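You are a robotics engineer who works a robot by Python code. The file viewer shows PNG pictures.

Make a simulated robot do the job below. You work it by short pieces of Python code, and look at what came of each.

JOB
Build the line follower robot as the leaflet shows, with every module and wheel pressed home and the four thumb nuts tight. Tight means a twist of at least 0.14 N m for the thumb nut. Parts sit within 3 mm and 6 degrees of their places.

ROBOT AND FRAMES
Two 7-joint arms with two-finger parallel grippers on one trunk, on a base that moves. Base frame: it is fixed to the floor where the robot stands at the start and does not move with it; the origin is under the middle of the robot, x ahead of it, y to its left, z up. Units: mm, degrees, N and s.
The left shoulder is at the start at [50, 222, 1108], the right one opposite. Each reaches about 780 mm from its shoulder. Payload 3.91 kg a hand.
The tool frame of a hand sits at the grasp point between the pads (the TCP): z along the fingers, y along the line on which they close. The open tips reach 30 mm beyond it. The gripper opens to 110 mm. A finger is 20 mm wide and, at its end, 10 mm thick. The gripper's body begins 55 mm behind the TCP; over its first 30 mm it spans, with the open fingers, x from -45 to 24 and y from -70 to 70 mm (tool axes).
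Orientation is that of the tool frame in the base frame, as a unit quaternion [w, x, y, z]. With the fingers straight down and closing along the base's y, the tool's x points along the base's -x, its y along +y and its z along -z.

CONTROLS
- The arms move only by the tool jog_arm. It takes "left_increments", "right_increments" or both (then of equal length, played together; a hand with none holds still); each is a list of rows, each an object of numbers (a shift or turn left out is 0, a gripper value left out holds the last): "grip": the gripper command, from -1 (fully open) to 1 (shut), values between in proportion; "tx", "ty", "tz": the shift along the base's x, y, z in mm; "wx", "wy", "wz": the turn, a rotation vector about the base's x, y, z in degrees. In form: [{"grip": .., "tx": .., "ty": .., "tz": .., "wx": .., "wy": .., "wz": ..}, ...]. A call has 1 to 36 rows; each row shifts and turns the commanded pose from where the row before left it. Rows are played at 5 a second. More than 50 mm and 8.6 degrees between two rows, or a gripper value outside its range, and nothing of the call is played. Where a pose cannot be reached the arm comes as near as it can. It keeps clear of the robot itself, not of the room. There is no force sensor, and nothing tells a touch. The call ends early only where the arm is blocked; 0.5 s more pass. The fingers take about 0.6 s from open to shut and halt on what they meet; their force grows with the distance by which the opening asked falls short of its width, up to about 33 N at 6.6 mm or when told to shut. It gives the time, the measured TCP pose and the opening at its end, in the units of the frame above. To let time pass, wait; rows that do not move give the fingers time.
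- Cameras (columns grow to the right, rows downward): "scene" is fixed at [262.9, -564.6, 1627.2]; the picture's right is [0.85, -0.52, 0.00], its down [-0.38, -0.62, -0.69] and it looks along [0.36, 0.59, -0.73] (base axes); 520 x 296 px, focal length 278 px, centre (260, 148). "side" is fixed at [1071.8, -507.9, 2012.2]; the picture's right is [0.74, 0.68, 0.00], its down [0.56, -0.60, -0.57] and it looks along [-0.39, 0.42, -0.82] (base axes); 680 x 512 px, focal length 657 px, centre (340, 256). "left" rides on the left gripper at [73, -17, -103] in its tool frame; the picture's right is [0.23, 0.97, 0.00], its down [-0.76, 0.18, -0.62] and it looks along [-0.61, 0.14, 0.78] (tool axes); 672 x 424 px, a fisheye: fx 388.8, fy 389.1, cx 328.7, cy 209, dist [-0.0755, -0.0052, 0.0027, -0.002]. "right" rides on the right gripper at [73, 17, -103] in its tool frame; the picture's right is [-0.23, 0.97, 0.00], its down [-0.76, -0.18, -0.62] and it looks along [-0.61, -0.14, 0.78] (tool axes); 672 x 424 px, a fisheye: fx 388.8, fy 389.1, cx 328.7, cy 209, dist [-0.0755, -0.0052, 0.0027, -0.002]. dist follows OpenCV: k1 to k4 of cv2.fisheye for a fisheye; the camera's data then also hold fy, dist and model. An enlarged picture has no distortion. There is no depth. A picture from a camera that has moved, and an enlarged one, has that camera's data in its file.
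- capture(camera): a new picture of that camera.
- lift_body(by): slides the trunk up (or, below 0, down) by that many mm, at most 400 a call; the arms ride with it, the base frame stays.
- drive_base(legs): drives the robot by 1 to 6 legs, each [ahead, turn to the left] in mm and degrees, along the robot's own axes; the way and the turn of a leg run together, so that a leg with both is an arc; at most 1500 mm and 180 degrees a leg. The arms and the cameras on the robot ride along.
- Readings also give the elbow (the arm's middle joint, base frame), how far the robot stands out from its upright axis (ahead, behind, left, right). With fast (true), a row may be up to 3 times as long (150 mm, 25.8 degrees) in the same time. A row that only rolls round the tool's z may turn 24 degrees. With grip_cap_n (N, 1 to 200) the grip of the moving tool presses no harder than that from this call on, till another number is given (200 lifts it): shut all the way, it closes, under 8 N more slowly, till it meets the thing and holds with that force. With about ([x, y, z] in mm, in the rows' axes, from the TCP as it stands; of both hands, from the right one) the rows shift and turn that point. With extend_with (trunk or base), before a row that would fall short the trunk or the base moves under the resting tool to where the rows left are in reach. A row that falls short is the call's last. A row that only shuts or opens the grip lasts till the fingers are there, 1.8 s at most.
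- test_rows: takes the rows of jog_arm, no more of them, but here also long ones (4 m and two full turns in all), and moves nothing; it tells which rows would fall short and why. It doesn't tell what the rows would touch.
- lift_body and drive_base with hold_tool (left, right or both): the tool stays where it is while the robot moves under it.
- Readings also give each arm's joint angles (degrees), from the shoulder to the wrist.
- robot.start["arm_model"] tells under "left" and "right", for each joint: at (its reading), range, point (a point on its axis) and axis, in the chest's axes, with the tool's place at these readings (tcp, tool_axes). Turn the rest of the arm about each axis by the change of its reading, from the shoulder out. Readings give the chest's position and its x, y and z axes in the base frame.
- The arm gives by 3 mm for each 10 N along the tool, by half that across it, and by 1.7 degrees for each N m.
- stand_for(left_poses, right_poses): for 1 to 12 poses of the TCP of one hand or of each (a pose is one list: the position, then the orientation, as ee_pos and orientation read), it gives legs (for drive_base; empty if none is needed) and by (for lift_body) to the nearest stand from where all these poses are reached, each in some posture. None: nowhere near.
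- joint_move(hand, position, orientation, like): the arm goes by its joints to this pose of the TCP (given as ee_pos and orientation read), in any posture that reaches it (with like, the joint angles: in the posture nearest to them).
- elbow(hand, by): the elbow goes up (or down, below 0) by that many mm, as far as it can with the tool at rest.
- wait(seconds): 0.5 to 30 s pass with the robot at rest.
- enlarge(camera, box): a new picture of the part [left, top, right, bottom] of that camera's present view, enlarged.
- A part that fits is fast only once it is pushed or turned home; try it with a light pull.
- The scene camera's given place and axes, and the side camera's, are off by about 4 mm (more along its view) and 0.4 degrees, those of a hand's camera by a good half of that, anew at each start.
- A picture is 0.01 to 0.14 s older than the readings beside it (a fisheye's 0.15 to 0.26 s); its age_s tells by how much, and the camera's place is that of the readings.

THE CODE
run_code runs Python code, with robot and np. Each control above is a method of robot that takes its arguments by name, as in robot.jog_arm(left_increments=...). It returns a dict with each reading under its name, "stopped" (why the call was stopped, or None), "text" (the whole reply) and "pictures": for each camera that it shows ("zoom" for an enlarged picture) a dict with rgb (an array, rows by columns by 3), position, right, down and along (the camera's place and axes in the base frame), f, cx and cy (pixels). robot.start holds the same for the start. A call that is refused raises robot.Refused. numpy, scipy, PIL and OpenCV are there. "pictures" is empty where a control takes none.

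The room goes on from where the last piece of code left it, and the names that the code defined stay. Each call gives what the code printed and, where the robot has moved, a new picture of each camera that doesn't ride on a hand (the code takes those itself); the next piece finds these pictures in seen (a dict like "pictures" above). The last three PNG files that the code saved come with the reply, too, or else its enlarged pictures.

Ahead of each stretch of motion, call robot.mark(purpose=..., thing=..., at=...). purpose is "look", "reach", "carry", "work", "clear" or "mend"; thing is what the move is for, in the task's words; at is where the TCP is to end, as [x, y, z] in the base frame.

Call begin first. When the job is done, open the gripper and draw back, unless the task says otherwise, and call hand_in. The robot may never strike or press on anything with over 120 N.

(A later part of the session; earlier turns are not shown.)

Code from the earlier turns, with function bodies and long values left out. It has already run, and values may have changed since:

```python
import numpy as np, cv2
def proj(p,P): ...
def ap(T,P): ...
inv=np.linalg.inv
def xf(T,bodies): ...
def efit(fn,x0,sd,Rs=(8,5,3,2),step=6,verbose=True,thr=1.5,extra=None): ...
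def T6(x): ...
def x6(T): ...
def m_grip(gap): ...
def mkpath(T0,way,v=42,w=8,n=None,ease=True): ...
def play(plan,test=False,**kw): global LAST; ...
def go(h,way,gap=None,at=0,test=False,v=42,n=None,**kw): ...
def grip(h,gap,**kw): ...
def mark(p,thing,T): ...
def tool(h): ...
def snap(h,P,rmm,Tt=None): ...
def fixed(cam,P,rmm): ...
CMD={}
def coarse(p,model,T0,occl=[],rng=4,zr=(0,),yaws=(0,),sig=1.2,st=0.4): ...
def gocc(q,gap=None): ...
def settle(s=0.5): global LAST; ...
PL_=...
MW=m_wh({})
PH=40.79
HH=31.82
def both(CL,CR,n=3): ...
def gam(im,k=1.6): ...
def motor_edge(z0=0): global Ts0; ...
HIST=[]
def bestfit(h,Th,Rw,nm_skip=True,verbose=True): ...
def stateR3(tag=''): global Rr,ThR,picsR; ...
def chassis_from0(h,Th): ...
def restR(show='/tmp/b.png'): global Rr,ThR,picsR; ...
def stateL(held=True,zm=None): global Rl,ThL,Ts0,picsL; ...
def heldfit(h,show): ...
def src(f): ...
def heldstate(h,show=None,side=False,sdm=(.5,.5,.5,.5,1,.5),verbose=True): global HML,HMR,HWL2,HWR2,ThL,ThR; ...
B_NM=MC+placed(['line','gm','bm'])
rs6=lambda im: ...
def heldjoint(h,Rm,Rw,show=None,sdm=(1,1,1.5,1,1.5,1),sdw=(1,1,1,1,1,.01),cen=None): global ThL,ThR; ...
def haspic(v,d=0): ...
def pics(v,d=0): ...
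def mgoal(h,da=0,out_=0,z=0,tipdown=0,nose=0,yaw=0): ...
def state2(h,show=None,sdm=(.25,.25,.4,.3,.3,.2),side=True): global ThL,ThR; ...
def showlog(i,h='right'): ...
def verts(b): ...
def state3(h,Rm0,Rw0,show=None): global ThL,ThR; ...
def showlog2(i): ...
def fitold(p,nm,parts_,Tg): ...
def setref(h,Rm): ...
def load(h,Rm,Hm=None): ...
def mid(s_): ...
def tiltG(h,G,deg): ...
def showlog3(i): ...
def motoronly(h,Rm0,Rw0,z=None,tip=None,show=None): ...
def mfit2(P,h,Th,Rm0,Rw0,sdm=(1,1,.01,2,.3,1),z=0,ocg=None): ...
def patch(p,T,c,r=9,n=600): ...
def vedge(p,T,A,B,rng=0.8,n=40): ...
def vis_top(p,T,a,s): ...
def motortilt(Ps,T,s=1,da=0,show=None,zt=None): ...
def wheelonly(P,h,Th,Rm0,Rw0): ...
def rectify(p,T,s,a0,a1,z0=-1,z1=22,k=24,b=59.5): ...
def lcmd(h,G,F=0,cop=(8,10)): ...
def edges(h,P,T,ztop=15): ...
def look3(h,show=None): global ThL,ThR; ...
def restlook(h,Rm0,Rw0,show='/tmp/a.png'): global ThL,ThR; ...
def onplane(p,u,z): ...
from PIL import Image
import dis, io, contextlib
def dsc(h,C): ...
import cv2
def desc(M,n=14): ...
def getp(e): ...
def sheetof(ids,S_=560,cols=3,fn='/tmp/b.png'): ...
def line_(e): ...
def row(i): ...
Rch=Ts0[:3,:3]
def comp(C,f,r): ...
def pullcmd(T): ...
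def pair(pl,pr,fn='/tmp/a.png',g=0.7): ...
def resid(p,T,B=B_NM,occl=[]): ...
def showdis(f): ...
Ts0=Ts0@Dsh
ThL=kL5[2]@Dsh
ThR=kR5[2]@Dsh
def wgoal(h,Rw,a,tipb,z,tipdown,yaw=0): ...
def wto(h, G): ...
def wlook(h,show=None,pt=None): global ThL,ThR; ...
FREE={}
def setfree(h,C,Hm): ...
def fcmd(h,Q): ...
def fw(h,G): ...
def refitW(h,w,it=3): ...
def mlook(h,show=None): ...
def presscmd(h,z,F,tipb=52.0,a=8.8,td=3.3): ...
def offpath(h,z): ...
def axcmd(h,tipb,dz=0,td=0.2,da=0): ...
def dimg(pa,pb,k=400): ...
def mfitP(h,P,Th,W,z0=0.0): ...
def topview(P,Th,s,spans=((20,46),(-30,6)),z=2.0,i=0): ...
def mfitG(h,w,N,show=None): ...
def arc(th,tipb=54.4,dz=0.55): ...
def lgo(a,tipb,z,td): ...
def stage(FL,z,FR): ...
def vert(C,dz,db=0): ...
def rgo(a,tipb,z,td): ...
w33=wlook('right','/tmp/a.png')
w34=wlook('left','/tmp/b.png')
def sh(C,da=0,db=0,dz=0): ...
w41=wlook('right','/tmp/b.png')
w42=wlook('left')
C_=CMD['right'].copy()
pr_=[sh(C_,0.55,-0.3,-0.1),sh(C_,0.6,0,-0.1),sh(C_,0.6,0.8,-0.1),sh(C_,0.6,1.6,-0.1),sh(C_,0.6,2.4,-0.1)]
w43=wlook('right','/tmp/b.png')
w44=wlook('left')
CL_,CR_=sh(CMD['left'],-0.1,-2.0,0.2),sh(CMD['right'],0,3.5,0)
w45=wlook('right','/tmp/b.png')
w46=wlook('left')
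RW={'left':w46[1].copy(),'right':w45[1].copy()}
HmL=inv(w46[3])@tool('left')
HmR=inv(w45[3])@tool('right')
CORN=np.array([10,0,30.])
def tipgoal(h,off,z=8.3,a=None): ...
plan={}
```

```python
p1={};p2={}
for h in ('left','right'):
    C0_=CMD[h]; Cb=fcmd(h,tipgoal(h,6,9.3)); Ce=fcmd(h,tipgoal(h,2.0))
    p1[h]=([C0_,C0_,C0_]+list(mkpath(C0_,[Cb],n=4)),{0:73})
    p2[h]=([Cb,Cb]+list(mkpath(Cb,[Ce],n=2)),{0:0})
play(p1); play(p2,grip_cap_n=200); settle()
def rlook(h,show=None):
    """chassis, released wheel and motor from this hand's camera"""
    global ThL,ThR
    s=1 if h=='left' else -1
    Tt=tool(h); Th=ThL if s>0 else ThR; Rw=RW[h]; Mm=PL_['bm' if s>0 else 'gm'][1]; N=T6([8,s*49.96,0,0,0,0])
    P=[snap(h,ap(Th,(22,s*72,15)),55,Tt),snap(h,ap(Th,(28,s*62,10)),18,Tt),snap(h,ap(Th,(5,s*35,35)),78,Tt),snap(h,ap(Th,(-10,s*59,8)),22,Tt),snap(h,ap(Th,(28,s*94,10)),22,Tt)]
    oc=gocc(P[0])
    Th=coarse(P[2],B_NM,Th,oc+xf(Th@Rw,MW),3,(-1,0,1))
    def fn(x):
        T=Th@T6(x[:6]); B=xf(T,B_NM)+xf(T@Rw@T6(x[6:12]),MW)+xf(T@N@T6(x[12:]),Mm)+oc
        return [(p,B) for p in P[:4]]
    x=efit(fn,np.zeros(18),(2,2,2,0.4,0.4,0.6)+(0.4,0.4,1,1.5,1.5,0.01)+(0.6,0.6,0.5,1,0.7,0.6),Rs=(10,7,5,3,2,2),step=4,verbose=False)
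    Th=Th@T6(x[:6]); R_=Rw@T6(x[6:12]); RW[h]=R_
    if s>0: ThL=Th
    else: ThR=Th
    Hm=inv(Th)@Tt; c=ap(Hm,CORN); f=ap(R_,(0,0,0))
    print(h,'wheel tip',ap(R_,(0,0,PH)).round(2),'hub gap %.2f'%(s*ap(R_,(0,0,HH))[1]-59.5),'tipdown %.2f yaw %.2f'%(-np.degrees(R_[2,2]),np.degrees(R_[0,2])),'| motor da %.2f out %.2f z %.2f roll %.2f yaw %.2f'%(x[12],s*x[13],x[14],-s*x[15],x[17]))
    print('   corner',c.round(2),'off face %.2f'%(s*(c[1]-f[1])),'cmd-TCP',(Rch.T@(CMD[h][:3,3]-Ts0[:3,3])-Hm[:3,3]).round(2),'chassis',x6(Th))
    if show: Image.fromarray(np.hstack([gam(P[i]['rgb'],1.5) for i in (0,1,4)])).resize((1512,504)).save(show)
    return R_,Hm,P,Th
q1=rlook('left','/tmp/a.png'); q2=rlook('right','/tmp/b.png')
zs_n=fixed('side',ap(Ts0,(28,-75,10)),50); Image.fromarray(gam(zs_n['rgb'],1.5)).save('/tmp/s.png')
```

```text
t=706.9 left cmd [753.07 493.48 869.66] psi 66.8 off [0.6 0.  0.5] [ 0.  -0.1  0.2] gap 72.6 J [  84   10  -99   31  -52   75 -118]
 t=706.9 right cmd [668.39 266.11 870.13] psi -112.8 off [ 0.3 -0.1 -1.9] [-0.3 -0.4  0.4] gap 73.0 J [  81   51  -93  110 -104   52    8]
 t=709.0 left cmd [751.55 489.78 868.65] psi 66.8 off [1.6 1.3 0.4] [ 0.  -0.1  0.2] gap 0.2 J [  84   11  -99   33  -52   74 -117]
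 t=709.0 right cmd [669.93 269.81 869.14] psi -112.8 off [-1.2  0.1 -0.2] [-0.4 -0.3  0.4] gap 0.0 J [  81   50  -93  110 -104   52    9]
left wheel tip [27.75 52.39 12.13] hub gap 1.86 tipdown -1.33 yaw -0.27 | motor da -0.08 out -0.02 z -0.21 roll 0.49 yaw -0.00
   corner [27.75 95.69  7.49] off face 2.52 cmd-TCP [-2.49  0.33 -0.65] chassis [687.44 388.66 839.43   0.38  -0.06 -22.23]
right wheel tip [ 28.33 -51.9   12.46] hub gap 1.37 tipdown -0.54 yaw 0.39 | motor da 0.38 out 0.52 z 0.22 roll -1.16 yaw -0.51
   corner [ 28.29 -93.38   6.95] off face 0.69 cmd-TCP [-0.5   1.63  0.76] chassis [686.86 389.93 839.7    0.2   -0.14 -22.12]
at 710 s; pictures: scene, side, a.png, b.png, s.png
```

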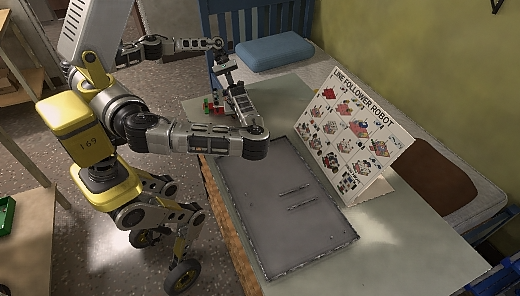

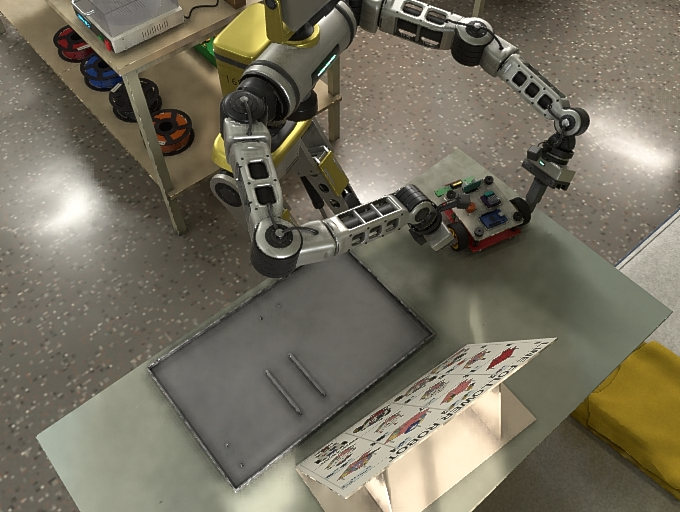

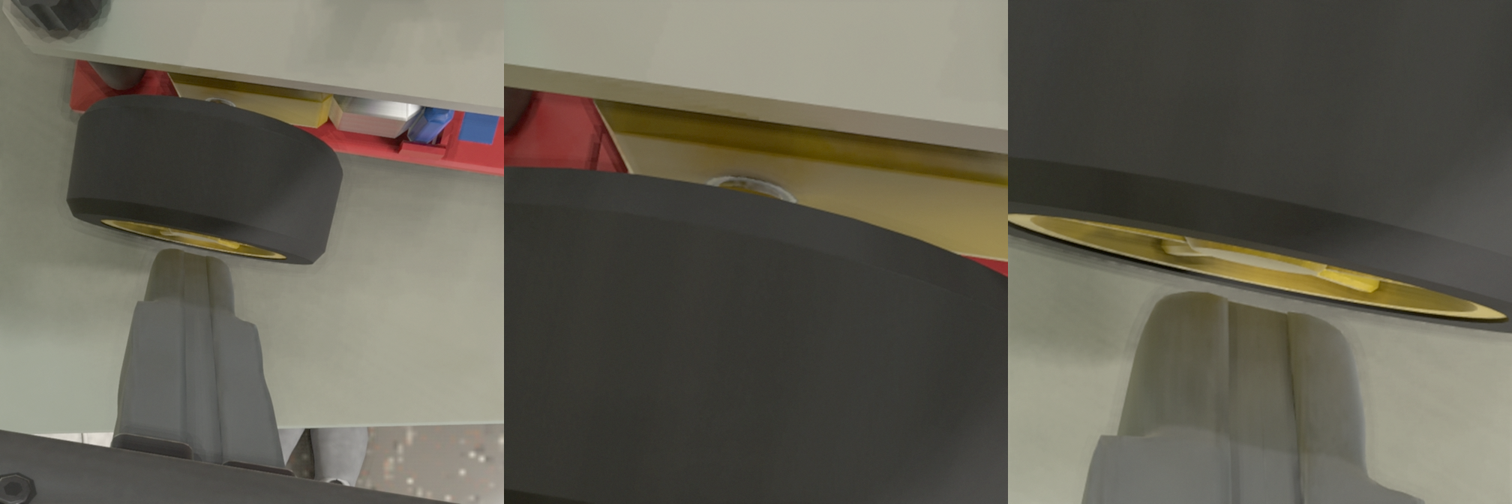

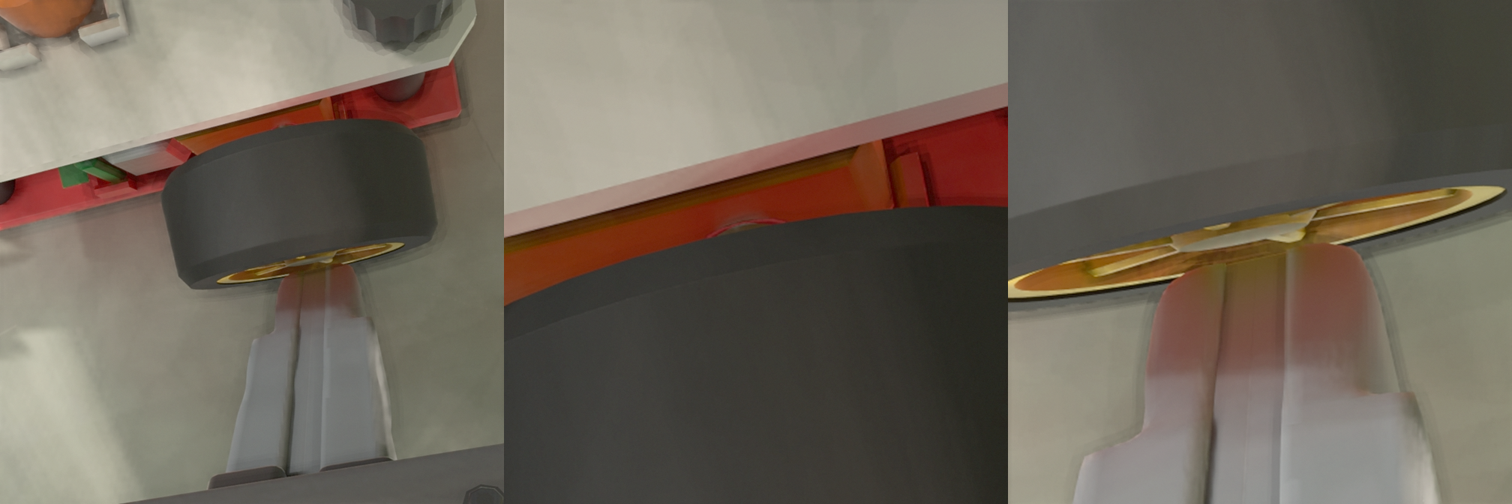

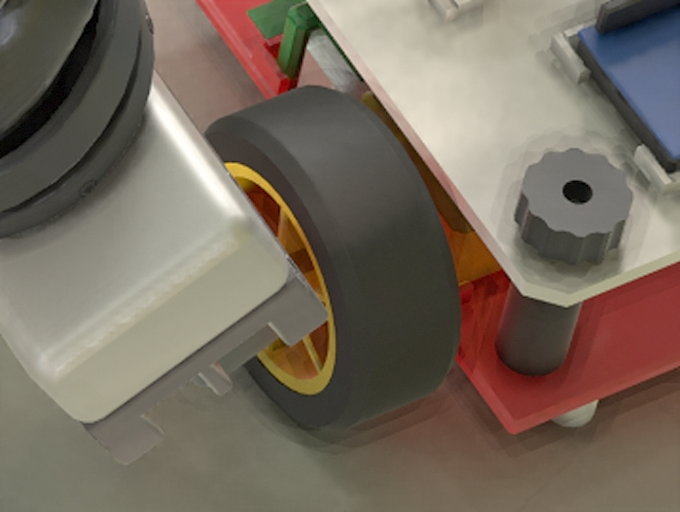

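```python
sp=((-30,6),)
Image.fromarray(np.vstack([np.hstack([topview(w33[2],w33[3],-1,sp,z=0.5),topview(w34[2],w34[3],1,sp,z=0.5)]),np.hstack([topview(w45[2],w45[3],-1,sp,z=0.5),topview(w46[2],w46[3],1,sp,z=0.5)]),np.hstack([topview(q2[2],q2[3],-1,sp,z=0.5,i=3),topview(q1[2],q1[3],1,sp,z=0.5,i=3)])])).save('/tmp/a.png')
Image.fromarray(np.hstack([gam(q2[2][3]['rgb'],1.6),gam(q1[2][3]['rgb'],1.6)])).save('/tmp/b.png')
```

```text
at 710 s; pictures: a.png, b.png
```

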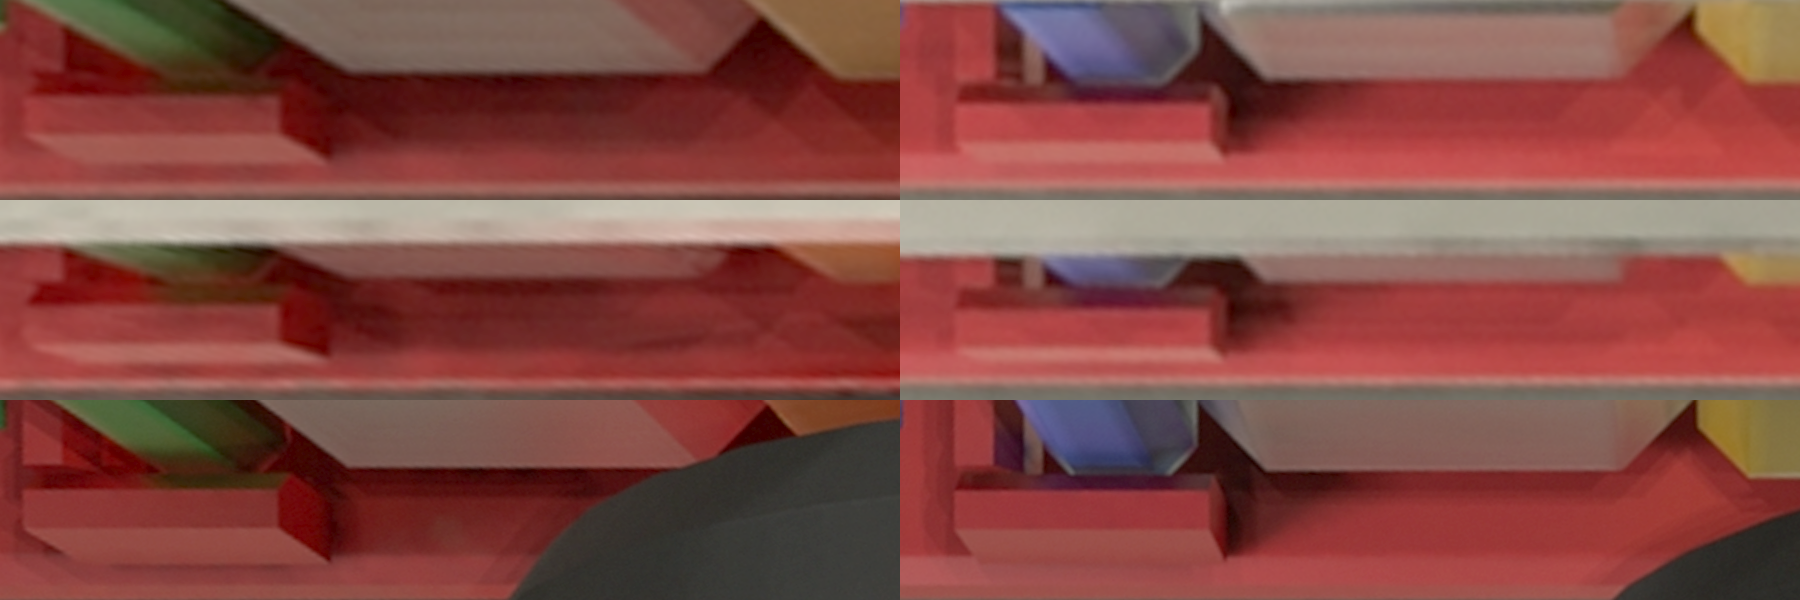

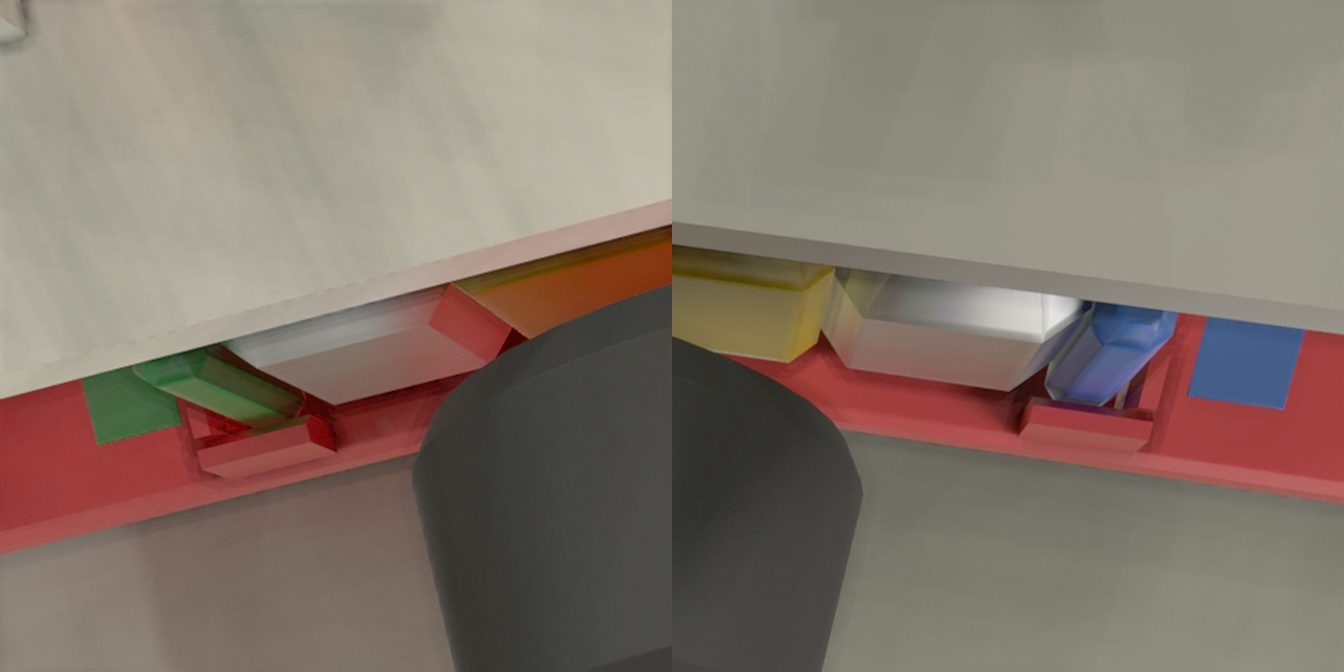

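```python
def push(dl,dr,zl=0,zr=0,n=3,al=0,ar_=0):
    both(sh(CMD['left'],al,-dl,zl),sh(CMD['right'],ar_,dr,zr),n)
    a=rlook('left'); b=rlook('right'); HIST.append((a,b))
    rows_=[np.hstack([topview(b_[2],b_[3],-1,sp,z=0.5,i=3),topview(a_[2],a_[3],1,sp,z=0.5,i=3)])[:130] for a_,b_ in ([HIST[0]]+HIST[1:][-2:])]
    Image.fromarray(np.vstack(rows_)).save('/tmp/a.png')
    Image.fromarray(np.hstack([gam(b[2][4]['rgb'],1.5),gam(a[2][4]['rgb'],1.5)])).resize((900,450)).save('/tmp/b.png')
HIST=[(q1,q2)]
mark("work","wheels: press home",sh(CMD['right'],0,6,0))
push(3.4,1.6,0.8,1.1)
```

```text
t=710.6 left cmd [750.25 486.64 869.44] psi 66.8 off [ 0.5  0.8 -0.7] [ 0.2 -0.1  0.2] gap 0.2 J [  85   12  -99   35  -52   73 -116]
 t=710.6 right cmd [670.53 271.29 870.24] psi -112.8 off [ 1.  -0.9 -2.2] [-0.5 -0.3  0.4] gap 0.0 J [  81   49  -93  109 -103   53    9]
left wheel tip [27.56 51.99 13.13] hub gap 1.45 tipdown -3.46 yaw -0.62 | motor da -0.10 out -0.02 z -0.22 roll 0.47 yaw -0.04
   corner [27.88 92.    7.86] off face -0.70 cmd-TCP [-2.64  0.63 -0.23] chassis [688.06 388.71 839.05   0.5   -0.17 -22.24]
right wheel tip [ 28.61 -51.31  13.89] hub gap 0.77 tipdown -2.53 yaw 0.25 | motor da -0.06 out -0.37 z -0.12 roll -0.85 yaw -0.02
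   corner [ 28.97 -91.42   8.31] off face -0.64 cmd-TCP [-1.15  1.23  0.44] chassis [687.92 388.5  840.02   0.3   -0.21 -21.99]
at 711 s; pictures: scene, side, a.png, b.png
```

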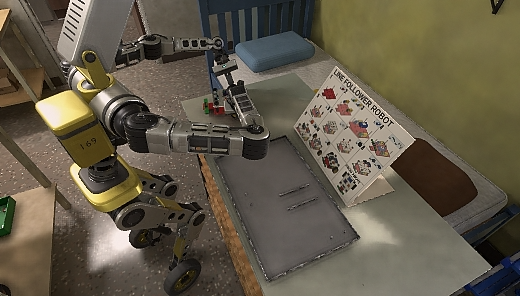

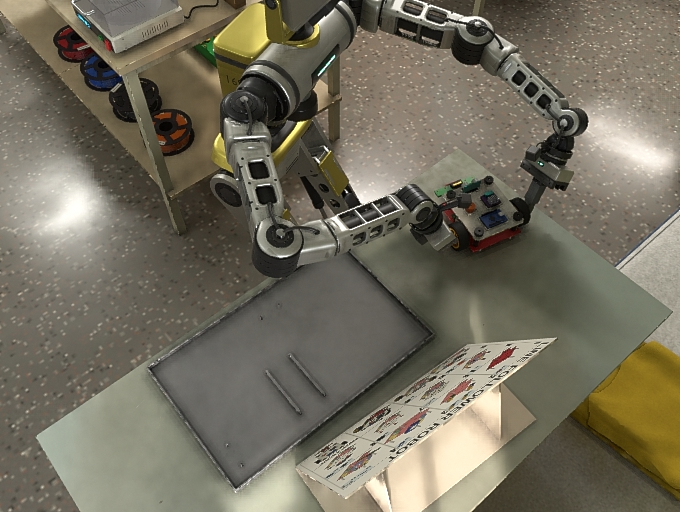

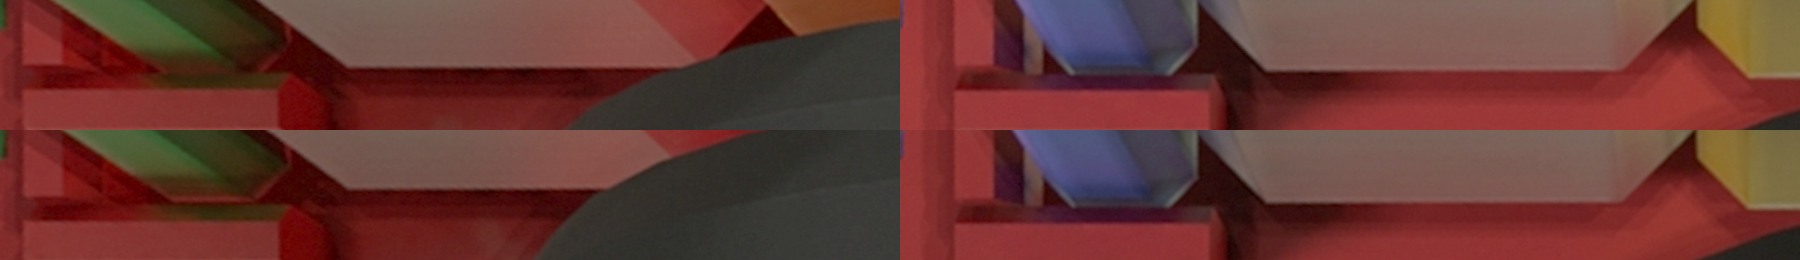

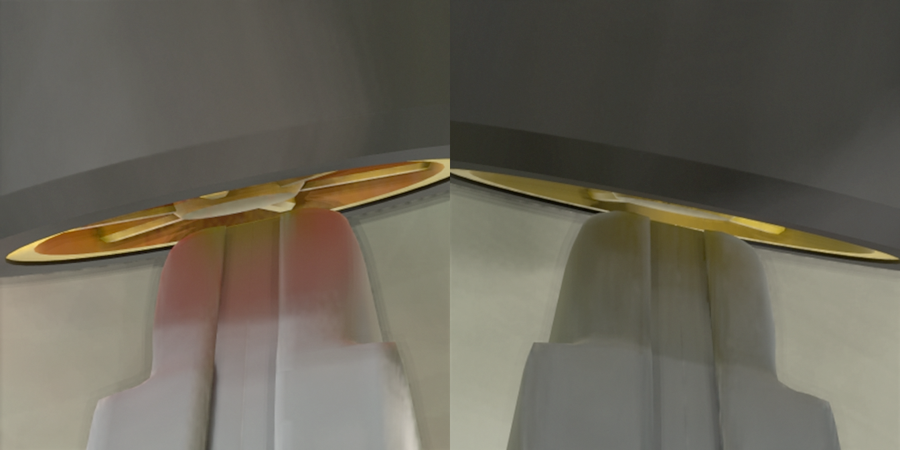

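```python
def refit(h,q,Rw0,sd=(0.3,0.3,1,1.5,1.5,0.01)):
    s=1 if h=='left' else -1; P=q[2]; Th=q[3]; oc=gocc(P[0],0)
    fn=lambda x:[(p,xf(Th@Rw0@T6(x),MW)+oc) for p in (P[0],P[1],P[3],P[4])]
    x=efit(fn,np.zeros(6),sd,Rs=(12,8,5,3,2,2),step=4,verbose=False); R_=Rw0@T6(x)
    print(h,'tip',ap(R_,(0,0,PH)).round(2),'centre',ap(R_,(0,0,12)).round(2),'tipdown %.2f yaw %.2f'%(-np.degrees(R_[2,2]),np.degrees(R_[0,2])))
    return R_
for k in (0,1):
    refit('left',HIST[k][0],w46[1]); refit('right',HIST[k][1],w45[1])
def tv(q,s,z,a0,a1,b0,b1,i,st=0.1):
    A_,B_=np.meshgrid(np.arange(a0,a1,st),np.arange(b0,b1,st))
    pts=ap(q[3],np.stack([A_.ravel(),s*B_.ravel(),np.full(A_.size,z)],1)); p=q[2][i]; uv=np.asarray(proj(p,pts))[:,:2].astype(np.float32)
    return dict(rgb=cv2.remap(p['rgb'],uv[:,0].reshape(A_.shape),uv[:,1].reshape(A_.shape),cv2.INTER_CUBIC))
rows_=[]
for j,s in ((1,-1),(0,1)):
    a=tv(HIST[0][j],s,20,-30,65,52,102,0); b=tv(HIST[1][j],s,20,-30,65,52,102,0)
    rows_.append(np.hstack([gam(b['rgb'],1.5),dimg(a,b,250)]))
Image.fromarray(np.vstack(rows_)).save('/tmp/a.png')
z2_=fixed('side',ap(Ts0,(28,-75,10)),50); Image.fromarray(np.hstack([gam(z2_['rgb'],1.5),dimg(zs_n,z2_)])).save('/tmp/s.png')
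```

```text
left tip [27.88 52.45 12.89] centre [27.92 81.24 12.65] tipdown -0.47 yaw -0.09
right tip [ 28.4  -51.88  12.71] centre [ 28.19 -80.67  12.36] tipdown -0.71 yaw 0.41
left tip [27.95 52.34 12.7 ] centre [27.9  81.13 12.48] tipdown -0.45 yaw 0.10
right tip [ 27.95 -52.    11.29] centre [ 27.96 -80.79  11.32] tipdown 0.05 yaw -0.01
at 711 s; pictures: a.png, s.png
```

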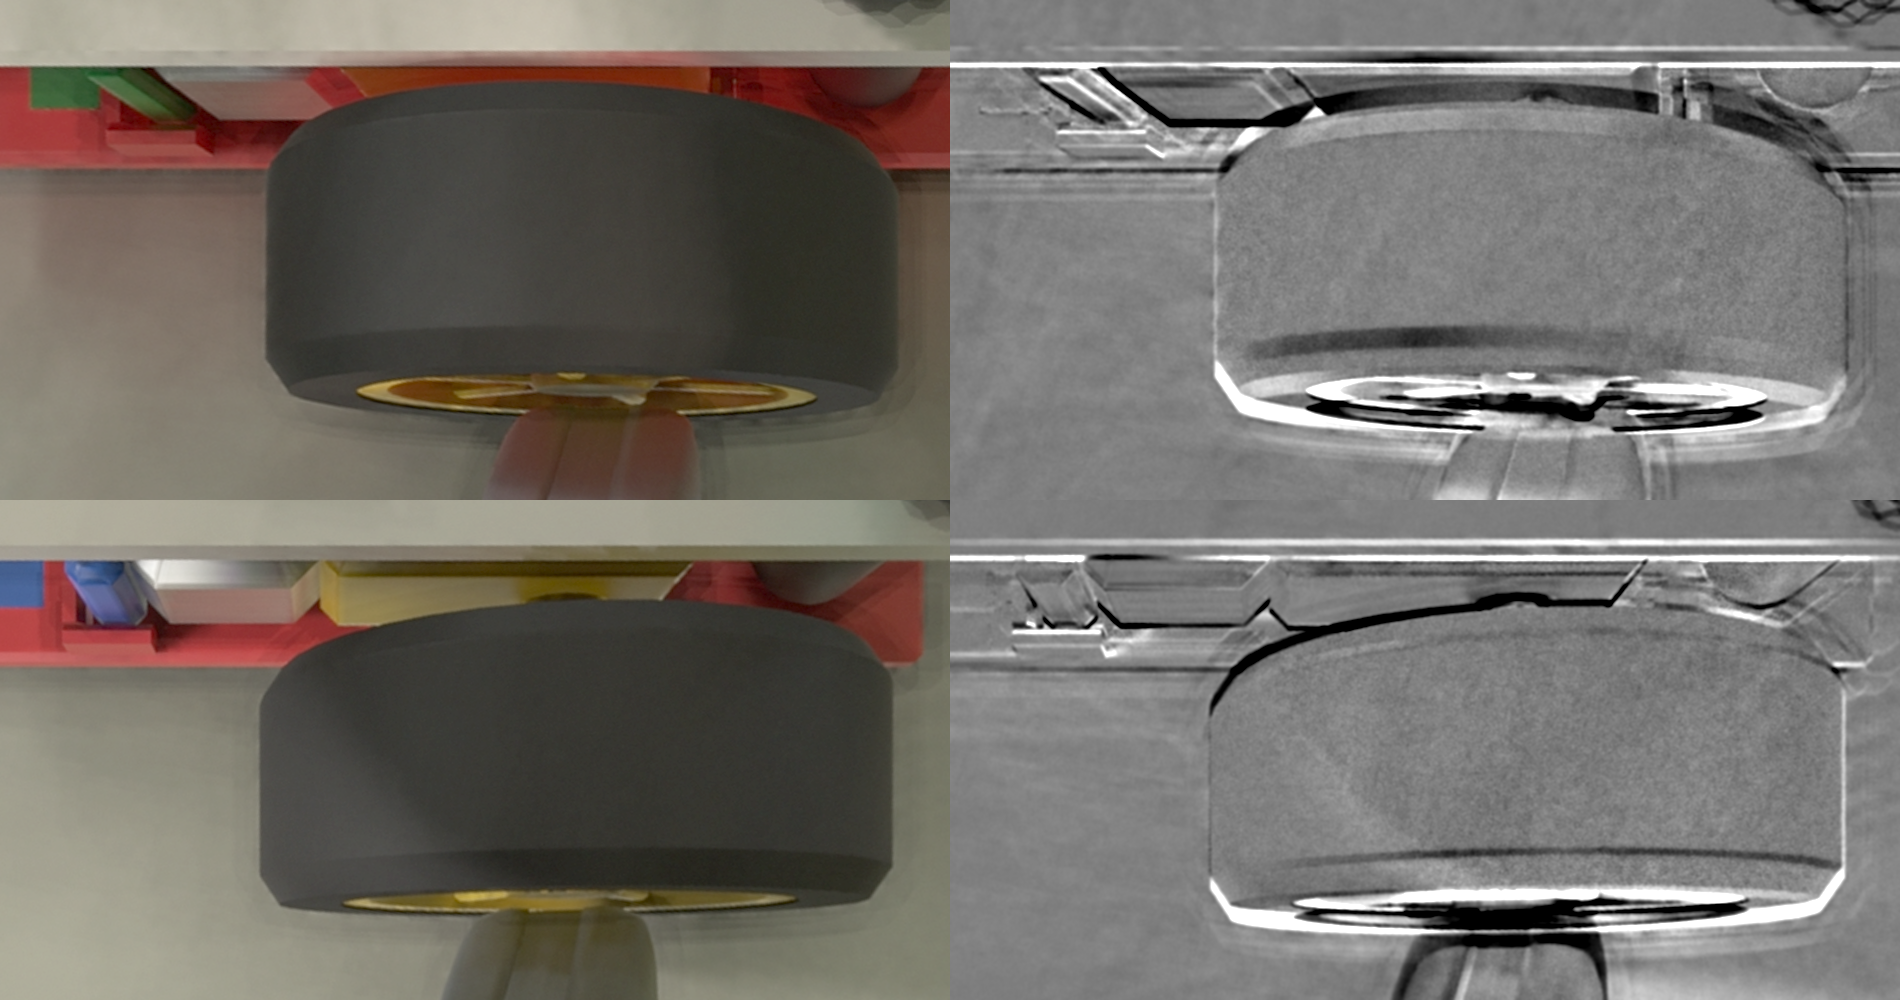

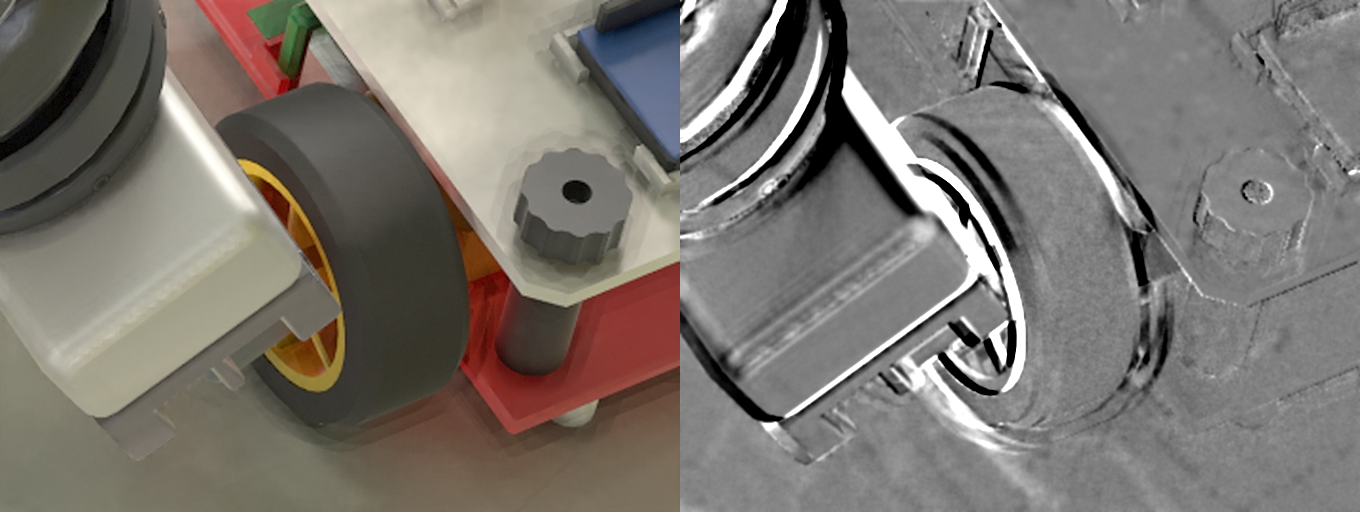

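```python
def refit2(h,q,Rw0,dbs=(0,0.8,1.6,2.4)):
    s=1 if h=='left' else -1; P=q[2]; Th=q[3]; oc=gocc(P[0],0); best=[]
    for d in dbs:
        R0_=Rw0@T6([0,0,d,0,0,0])
        fn=lambda x:[(p,xf(Th@R0_@T6(x),MW)+oc) for p in (P[0],P[1],P[3],P[4])]
        with contextlib.redirect_stdout(io.StringIO()) as buf:
            x=efit(fn,np.zeros(6),(0.3,0.3,1,1.0,1.0,0.01),Rs=(12,8,5,3,2,2),step=4,verbose=True)
        R_=R0_@T6(x)
        print(h,d,'tip',ap(R_,(0,0,PH)).round(2),'tipdown %.2f yaw %.2f'%(-np.degrees(R_[2,2]),np.degrees(R_[0,2])),buf.getvalue().strip()[:90])
        best.append(R_)
    return best
Rl0=refit2('left',HIST[0][0],w46[1],(0,0.8)); Rl1=refit2('left',HIST[1][0],w46[1],(0.8,1.6,2.4))
Rr0=refit2('right',HIST[0][1],w45[1],(0,0.8)); Rr1=refit2('right',HIST[1][1],w45[1],(0.8,1.6,2.4))
```

```text
left 0 tip [27.88 52.45 12.89] tipdown -0.47 yaw -0.09 fit [(326, 563, 0.41), (212, 494, 0.42), (102, 168, 0.31), (337, 511, 0.2)] sd [0.03 0.05 
left 0.8 tip [27.7  51.77 10.26] tipdown -0.20 yaw -0.25 fit [(324, 554, 0.44), (229, 504, 0.48), (110, 172, 0.28), (317, 509, 0.3)] sd [0.03 0.06 
left 0.8 tip [27.92 51.99 11.23] tipdown 0.38 yaw 0.17 fit [(266, 525, 0.52), (149, 509, 0.66), (75, 148, 0.23), (249, 431, 0.38)] sd [0.04 0.09 
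left 1.6 tip [27.82 50.85 10.16] tipdown 0.27 yaw 0.03 fit [(340, 520, 0.51), (227, 499, 0.64), (94, 150, 0.44), (260, 432, 0.47)] sd [0.03 0.06 
left 2.4 tip [27.81 50.45 11.63] tipdown -0.61 yaw -0.06 fit [(279, 536, 0.36), (131, 527, 0.58), (67, 154, 0.08), (250, 431, 0.19)] sd [0.04 0.08 
right 0 tip [ 28.4  -51.88  12.71] tipdown -0.70 yaw 0.41 fit [(299, 531, 0.45), (217, 485, 0.48), (134, 218, 0.23), (190, 434, 0.37)] sd [0.03 0.07
right 0.8 tip [ 27.98 -50.89  11.4 ] tipdown 0.89 yaw -0.03 fit [(264, 518, 0.52), (186, 456, 0.52), (135, 249, 0.33), (86, 433, 0.39)] sd [0.07 0.17 
right 0.8 tip [ 28.78 -51.51  12.48] tipdown 1.12 yaw 0.41 fit [(247, 514, 0.53), (152, 446, 0.66), (116, 192, 0.39), (197, 430, 0.5)] sd [0.05 0.1  
right 1.6 tip [ 28.57 -50.07  12.75] tipdown -0.19 yaw 0.21 fit [(299, 523, 0.44), (191, 482, 0.51), (130, 206, 0.37), (204, 432, 0.46)] sd [0.03 0.07
right 2.4 tip [ 28.39 -49.73  12.41] tipdown 0.26 yaw -0.07 fit [(212, 516, 0.44), (76, 463, 0.91), (121, 213, 0.47), (189, 431, 0.41)] sd [0.04 0.11
at 711 s; pictures: none, as the robot has not moved
```

```python
RW['left']=Rl1[2].copy(); RW['right']=Rr1[1].copy()
rows_=[]
for j,s,h in ((1,-1,'right'),(0,1,'left')):
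    q=HIST[1][j]; print(h,'cam',ap(inv(q[3]),q[2][0]['position']).round(1))
    rows_.append(np.hstack([gam(tv(HIST[k][j],s,8.5,12,44,86,100,4,0.035)['rgb'],1.6) for k in (0,1)]))
Image.fromarray(np.vstack(rows_)).save('/tmp/a.png')
for m in m_grip(0):
    if isinstance(m,np.ndarray): print(m.min(0),m.max(0))
    else: print(type(m),[ (k,np.asarray(v).min(0),np.asarray(v).max(0)) for k,v in vars(m).items() if isinstance(v,np.ndarray)][:1])
```

```text
right cam [  48.4 -103.2  156.6]
left cam [  2.8 100.3 150.3]
<class 'Occ'> [('V', array([ -23.4,  -57. , -110. ]), array([ 23.4,  57. , -54.3]))]
<class 'Occ'> [('V', array([-10.5,  -0.1, -55. ]), array([10.5, 10.5, 30.4]))]
<class 'Occ'> [('V', array([-12.,   1., -55.]), array([12., 16.,  5.]))]
<class 'Occ'> [('V', array([-10.5, -10.5, -55. ]), array([10.5,  0.1, 30.4]))]
<class 'Occ'> [('V', array([-12., -16., -55.]), array([12., -1.,  5.]))]
at 711 s; pictures: a.png
```

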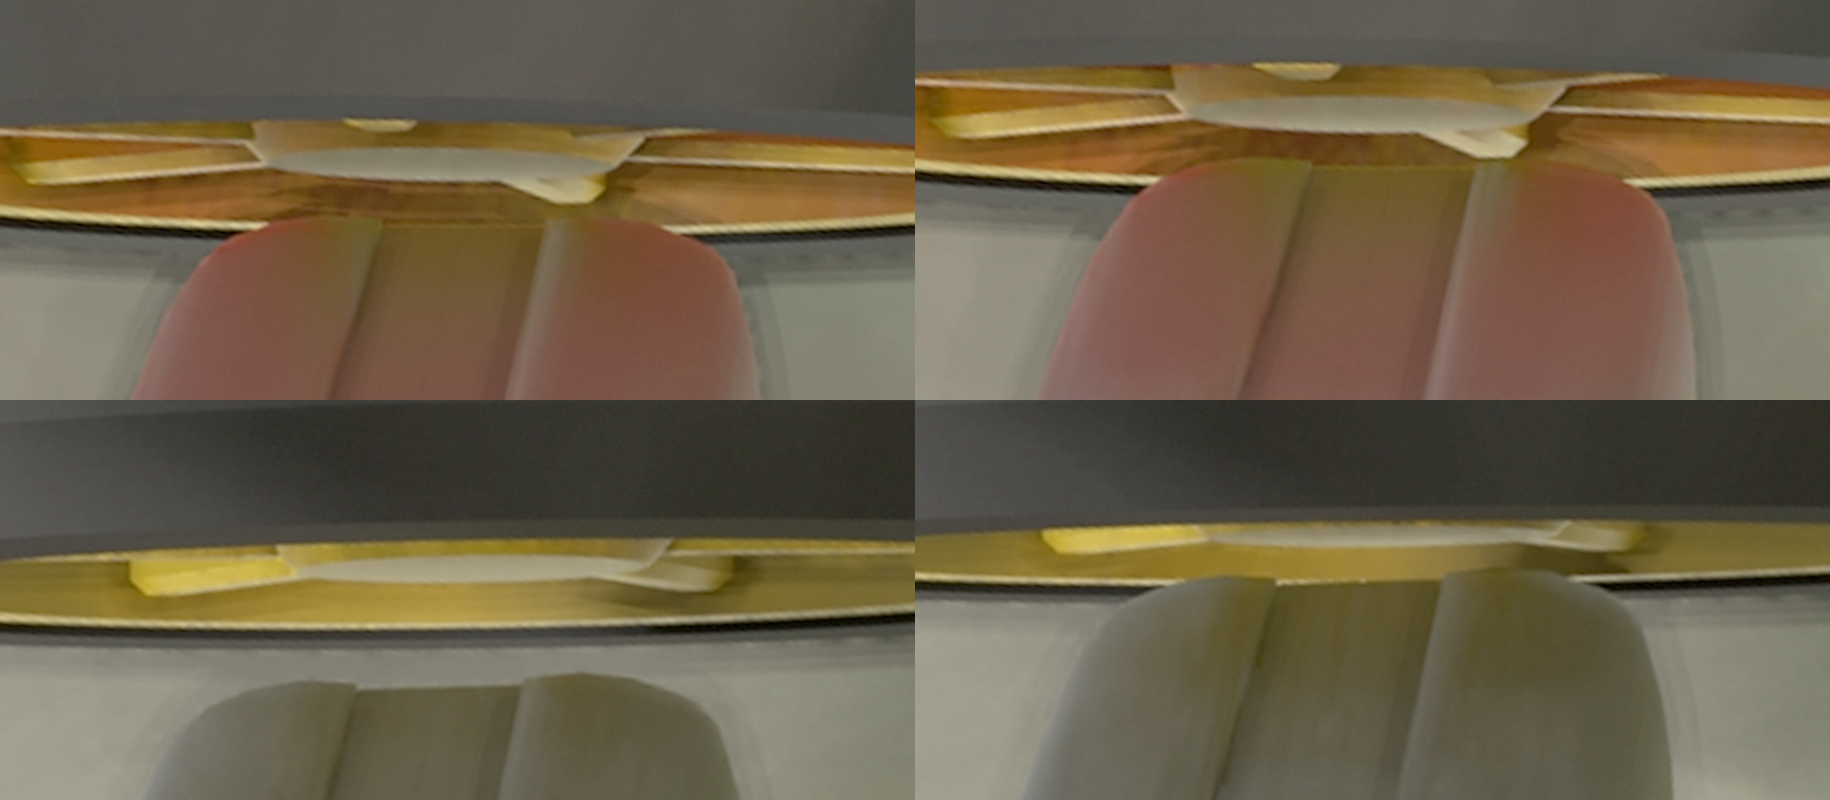

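```python
mark("mend","right wheel",sh(CMD['right'],0,-1.8,0))
go('right',[sh(CMD['right'],0,-1.8,-0.3)],n=2); settle()
a=rlook('left'); b=rlook('right'); HIST.append((a,b))
def sheet3(ks):
    r1=[np.hstack([topview(HIST[k][1][2],HIST[k][1][3],-1,sp,z=0.5,i=3),topview(HIST[k][0][2],HIST[k][0][3],1,sp,z=0.5,i=3)])[:130] for k in ks]
    Image.fromarray(np.vstack(r1)).save('/tmp/a.png')
    r2=[np.hstack([gam(tv(HIST[k][j],s,8.5,12,44,87,95,4,0.035)['rgb'],1.6) for j,s in ((1,-1),(0,1))]) for k in ks]
    Image.fromarray(np.vstack(r2)).save('/tmp/b.png')
sheet3([0,1,2])
```

```text
t=711.8 right cmd [669.85 269.63 869.94] psi -112.8 off [ 0.5  0.1 -1.4] [-0.3 -0.3  0.5] gap 0.0 J [  81   50  -93  110 -104   52    9]
left wheel tip [27.85 50.96 10.69] hub gap 0.43 tipdown 0.14 yaw 0.05 | motor da 0.02 out 0.35 z -0.27 roll -0.51 yaw 0.08
   corner [27.68 91.96  7.57] off face 0.22 cmd-TCP [-2.4   0.65  0.08] chassis [687.97 388.37 839.21   0.45  -0.22 -22.37]
right wheel tip [ 29.08 -49.71  13.86] hub gap -0.82 tipdown -0.74 yaw 0.48 | motor da -0.04 out -0.41 z -0.07 roll -0.20 yaw 0.11
   corner [ 28.96 -92.92   7.21] off face 2.42 cmd-TCP [-1.24  0.93  1.25] chassis [687.37 388.86 840.45   0.24  -0.23 -22.21]
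at 712 s; pictures: scene, side, a.png, b.png
```

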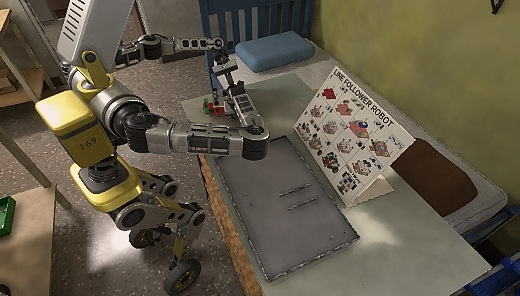

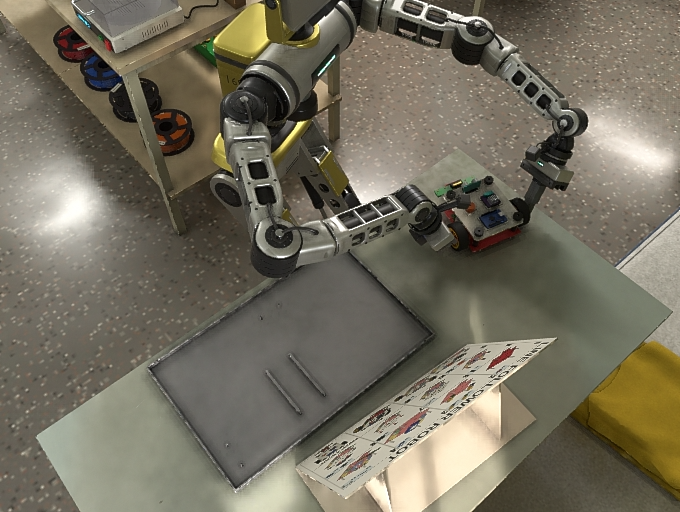

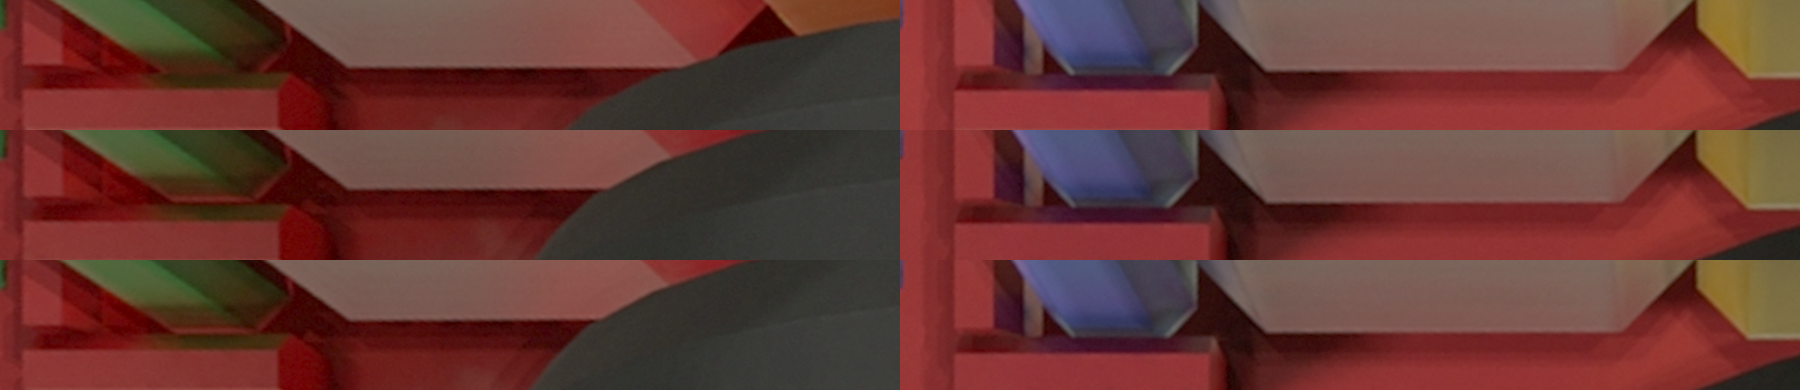

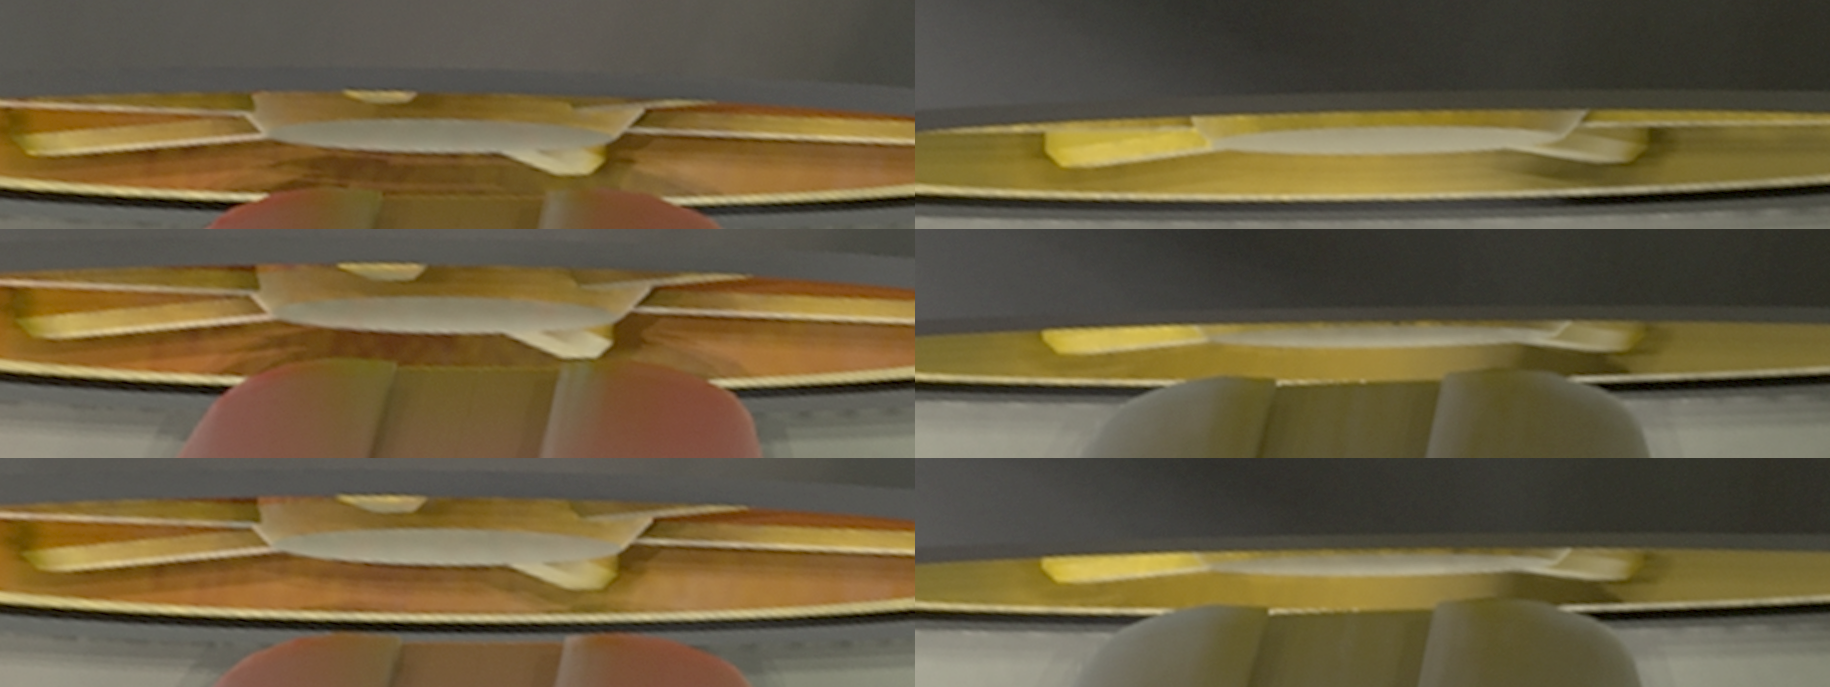

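```python
zsA=fixed('side',ap(Ts0,(45,-20,10)),70)
mark("work","left wheel: press home",sh(CMD['left'],0,-1.4,0))
go('left',[sh(CMD['left'],0,-1.4,0)],n=4); settle()
RW['left']=Rl1[2].copy(); RW['right']=Rr1[1].copy()
a=rlook('left'); b=rlook('right'); HIST.append((a,b))
sheet3([0,2,3])
zsB=fixed('side',ap(Ts0,(45,-20,10)),70); Image.fromarray(np.hstack([gam(zsB['rgb'],1.5),dimg(zsA,zsB)])).save('/tmp/s.png')
```

```text
t=713.6 left cmd [749.71 485.35 869.44] psi 66.8 off [ 1.4  0.4 -0.4] [ 0.2 -0.1  0.2] gap 0.2 J [  85   12  -99   36  -52   73 -115]
left wheel tip [27.84 51.   10.75] hub gap 0.47 tipdown 0.16 yaw 0.05 | motor da 0.00 out 0.35 z -0.28 roll -0.49 yaw 0.09
   corner [26.62 92.07  8.02] off face 0.28 cmd-TCP [-1.15 -0.8  -0.37] chassis [687.06 386.72 839.43   0.43  -0.14 -22.82]
right wheel tip [ 28.44 -49.86  12.38] hub gap -0.67 tipdown -0.23 yaw -0.27 | motor da 0.28 out -0.25 z -0.40 roll -1.62 yaw 0.31
   corner [ 29.82 -91.64   7.36] off face 1.00 cmd-TCP [-2.28 -0.34  1.11] chassis [686.89 387.94 840.37   0.23  -0.28 -22.68]
at 714 s; pictures: scene, side, a.png, b.png, s.png
```

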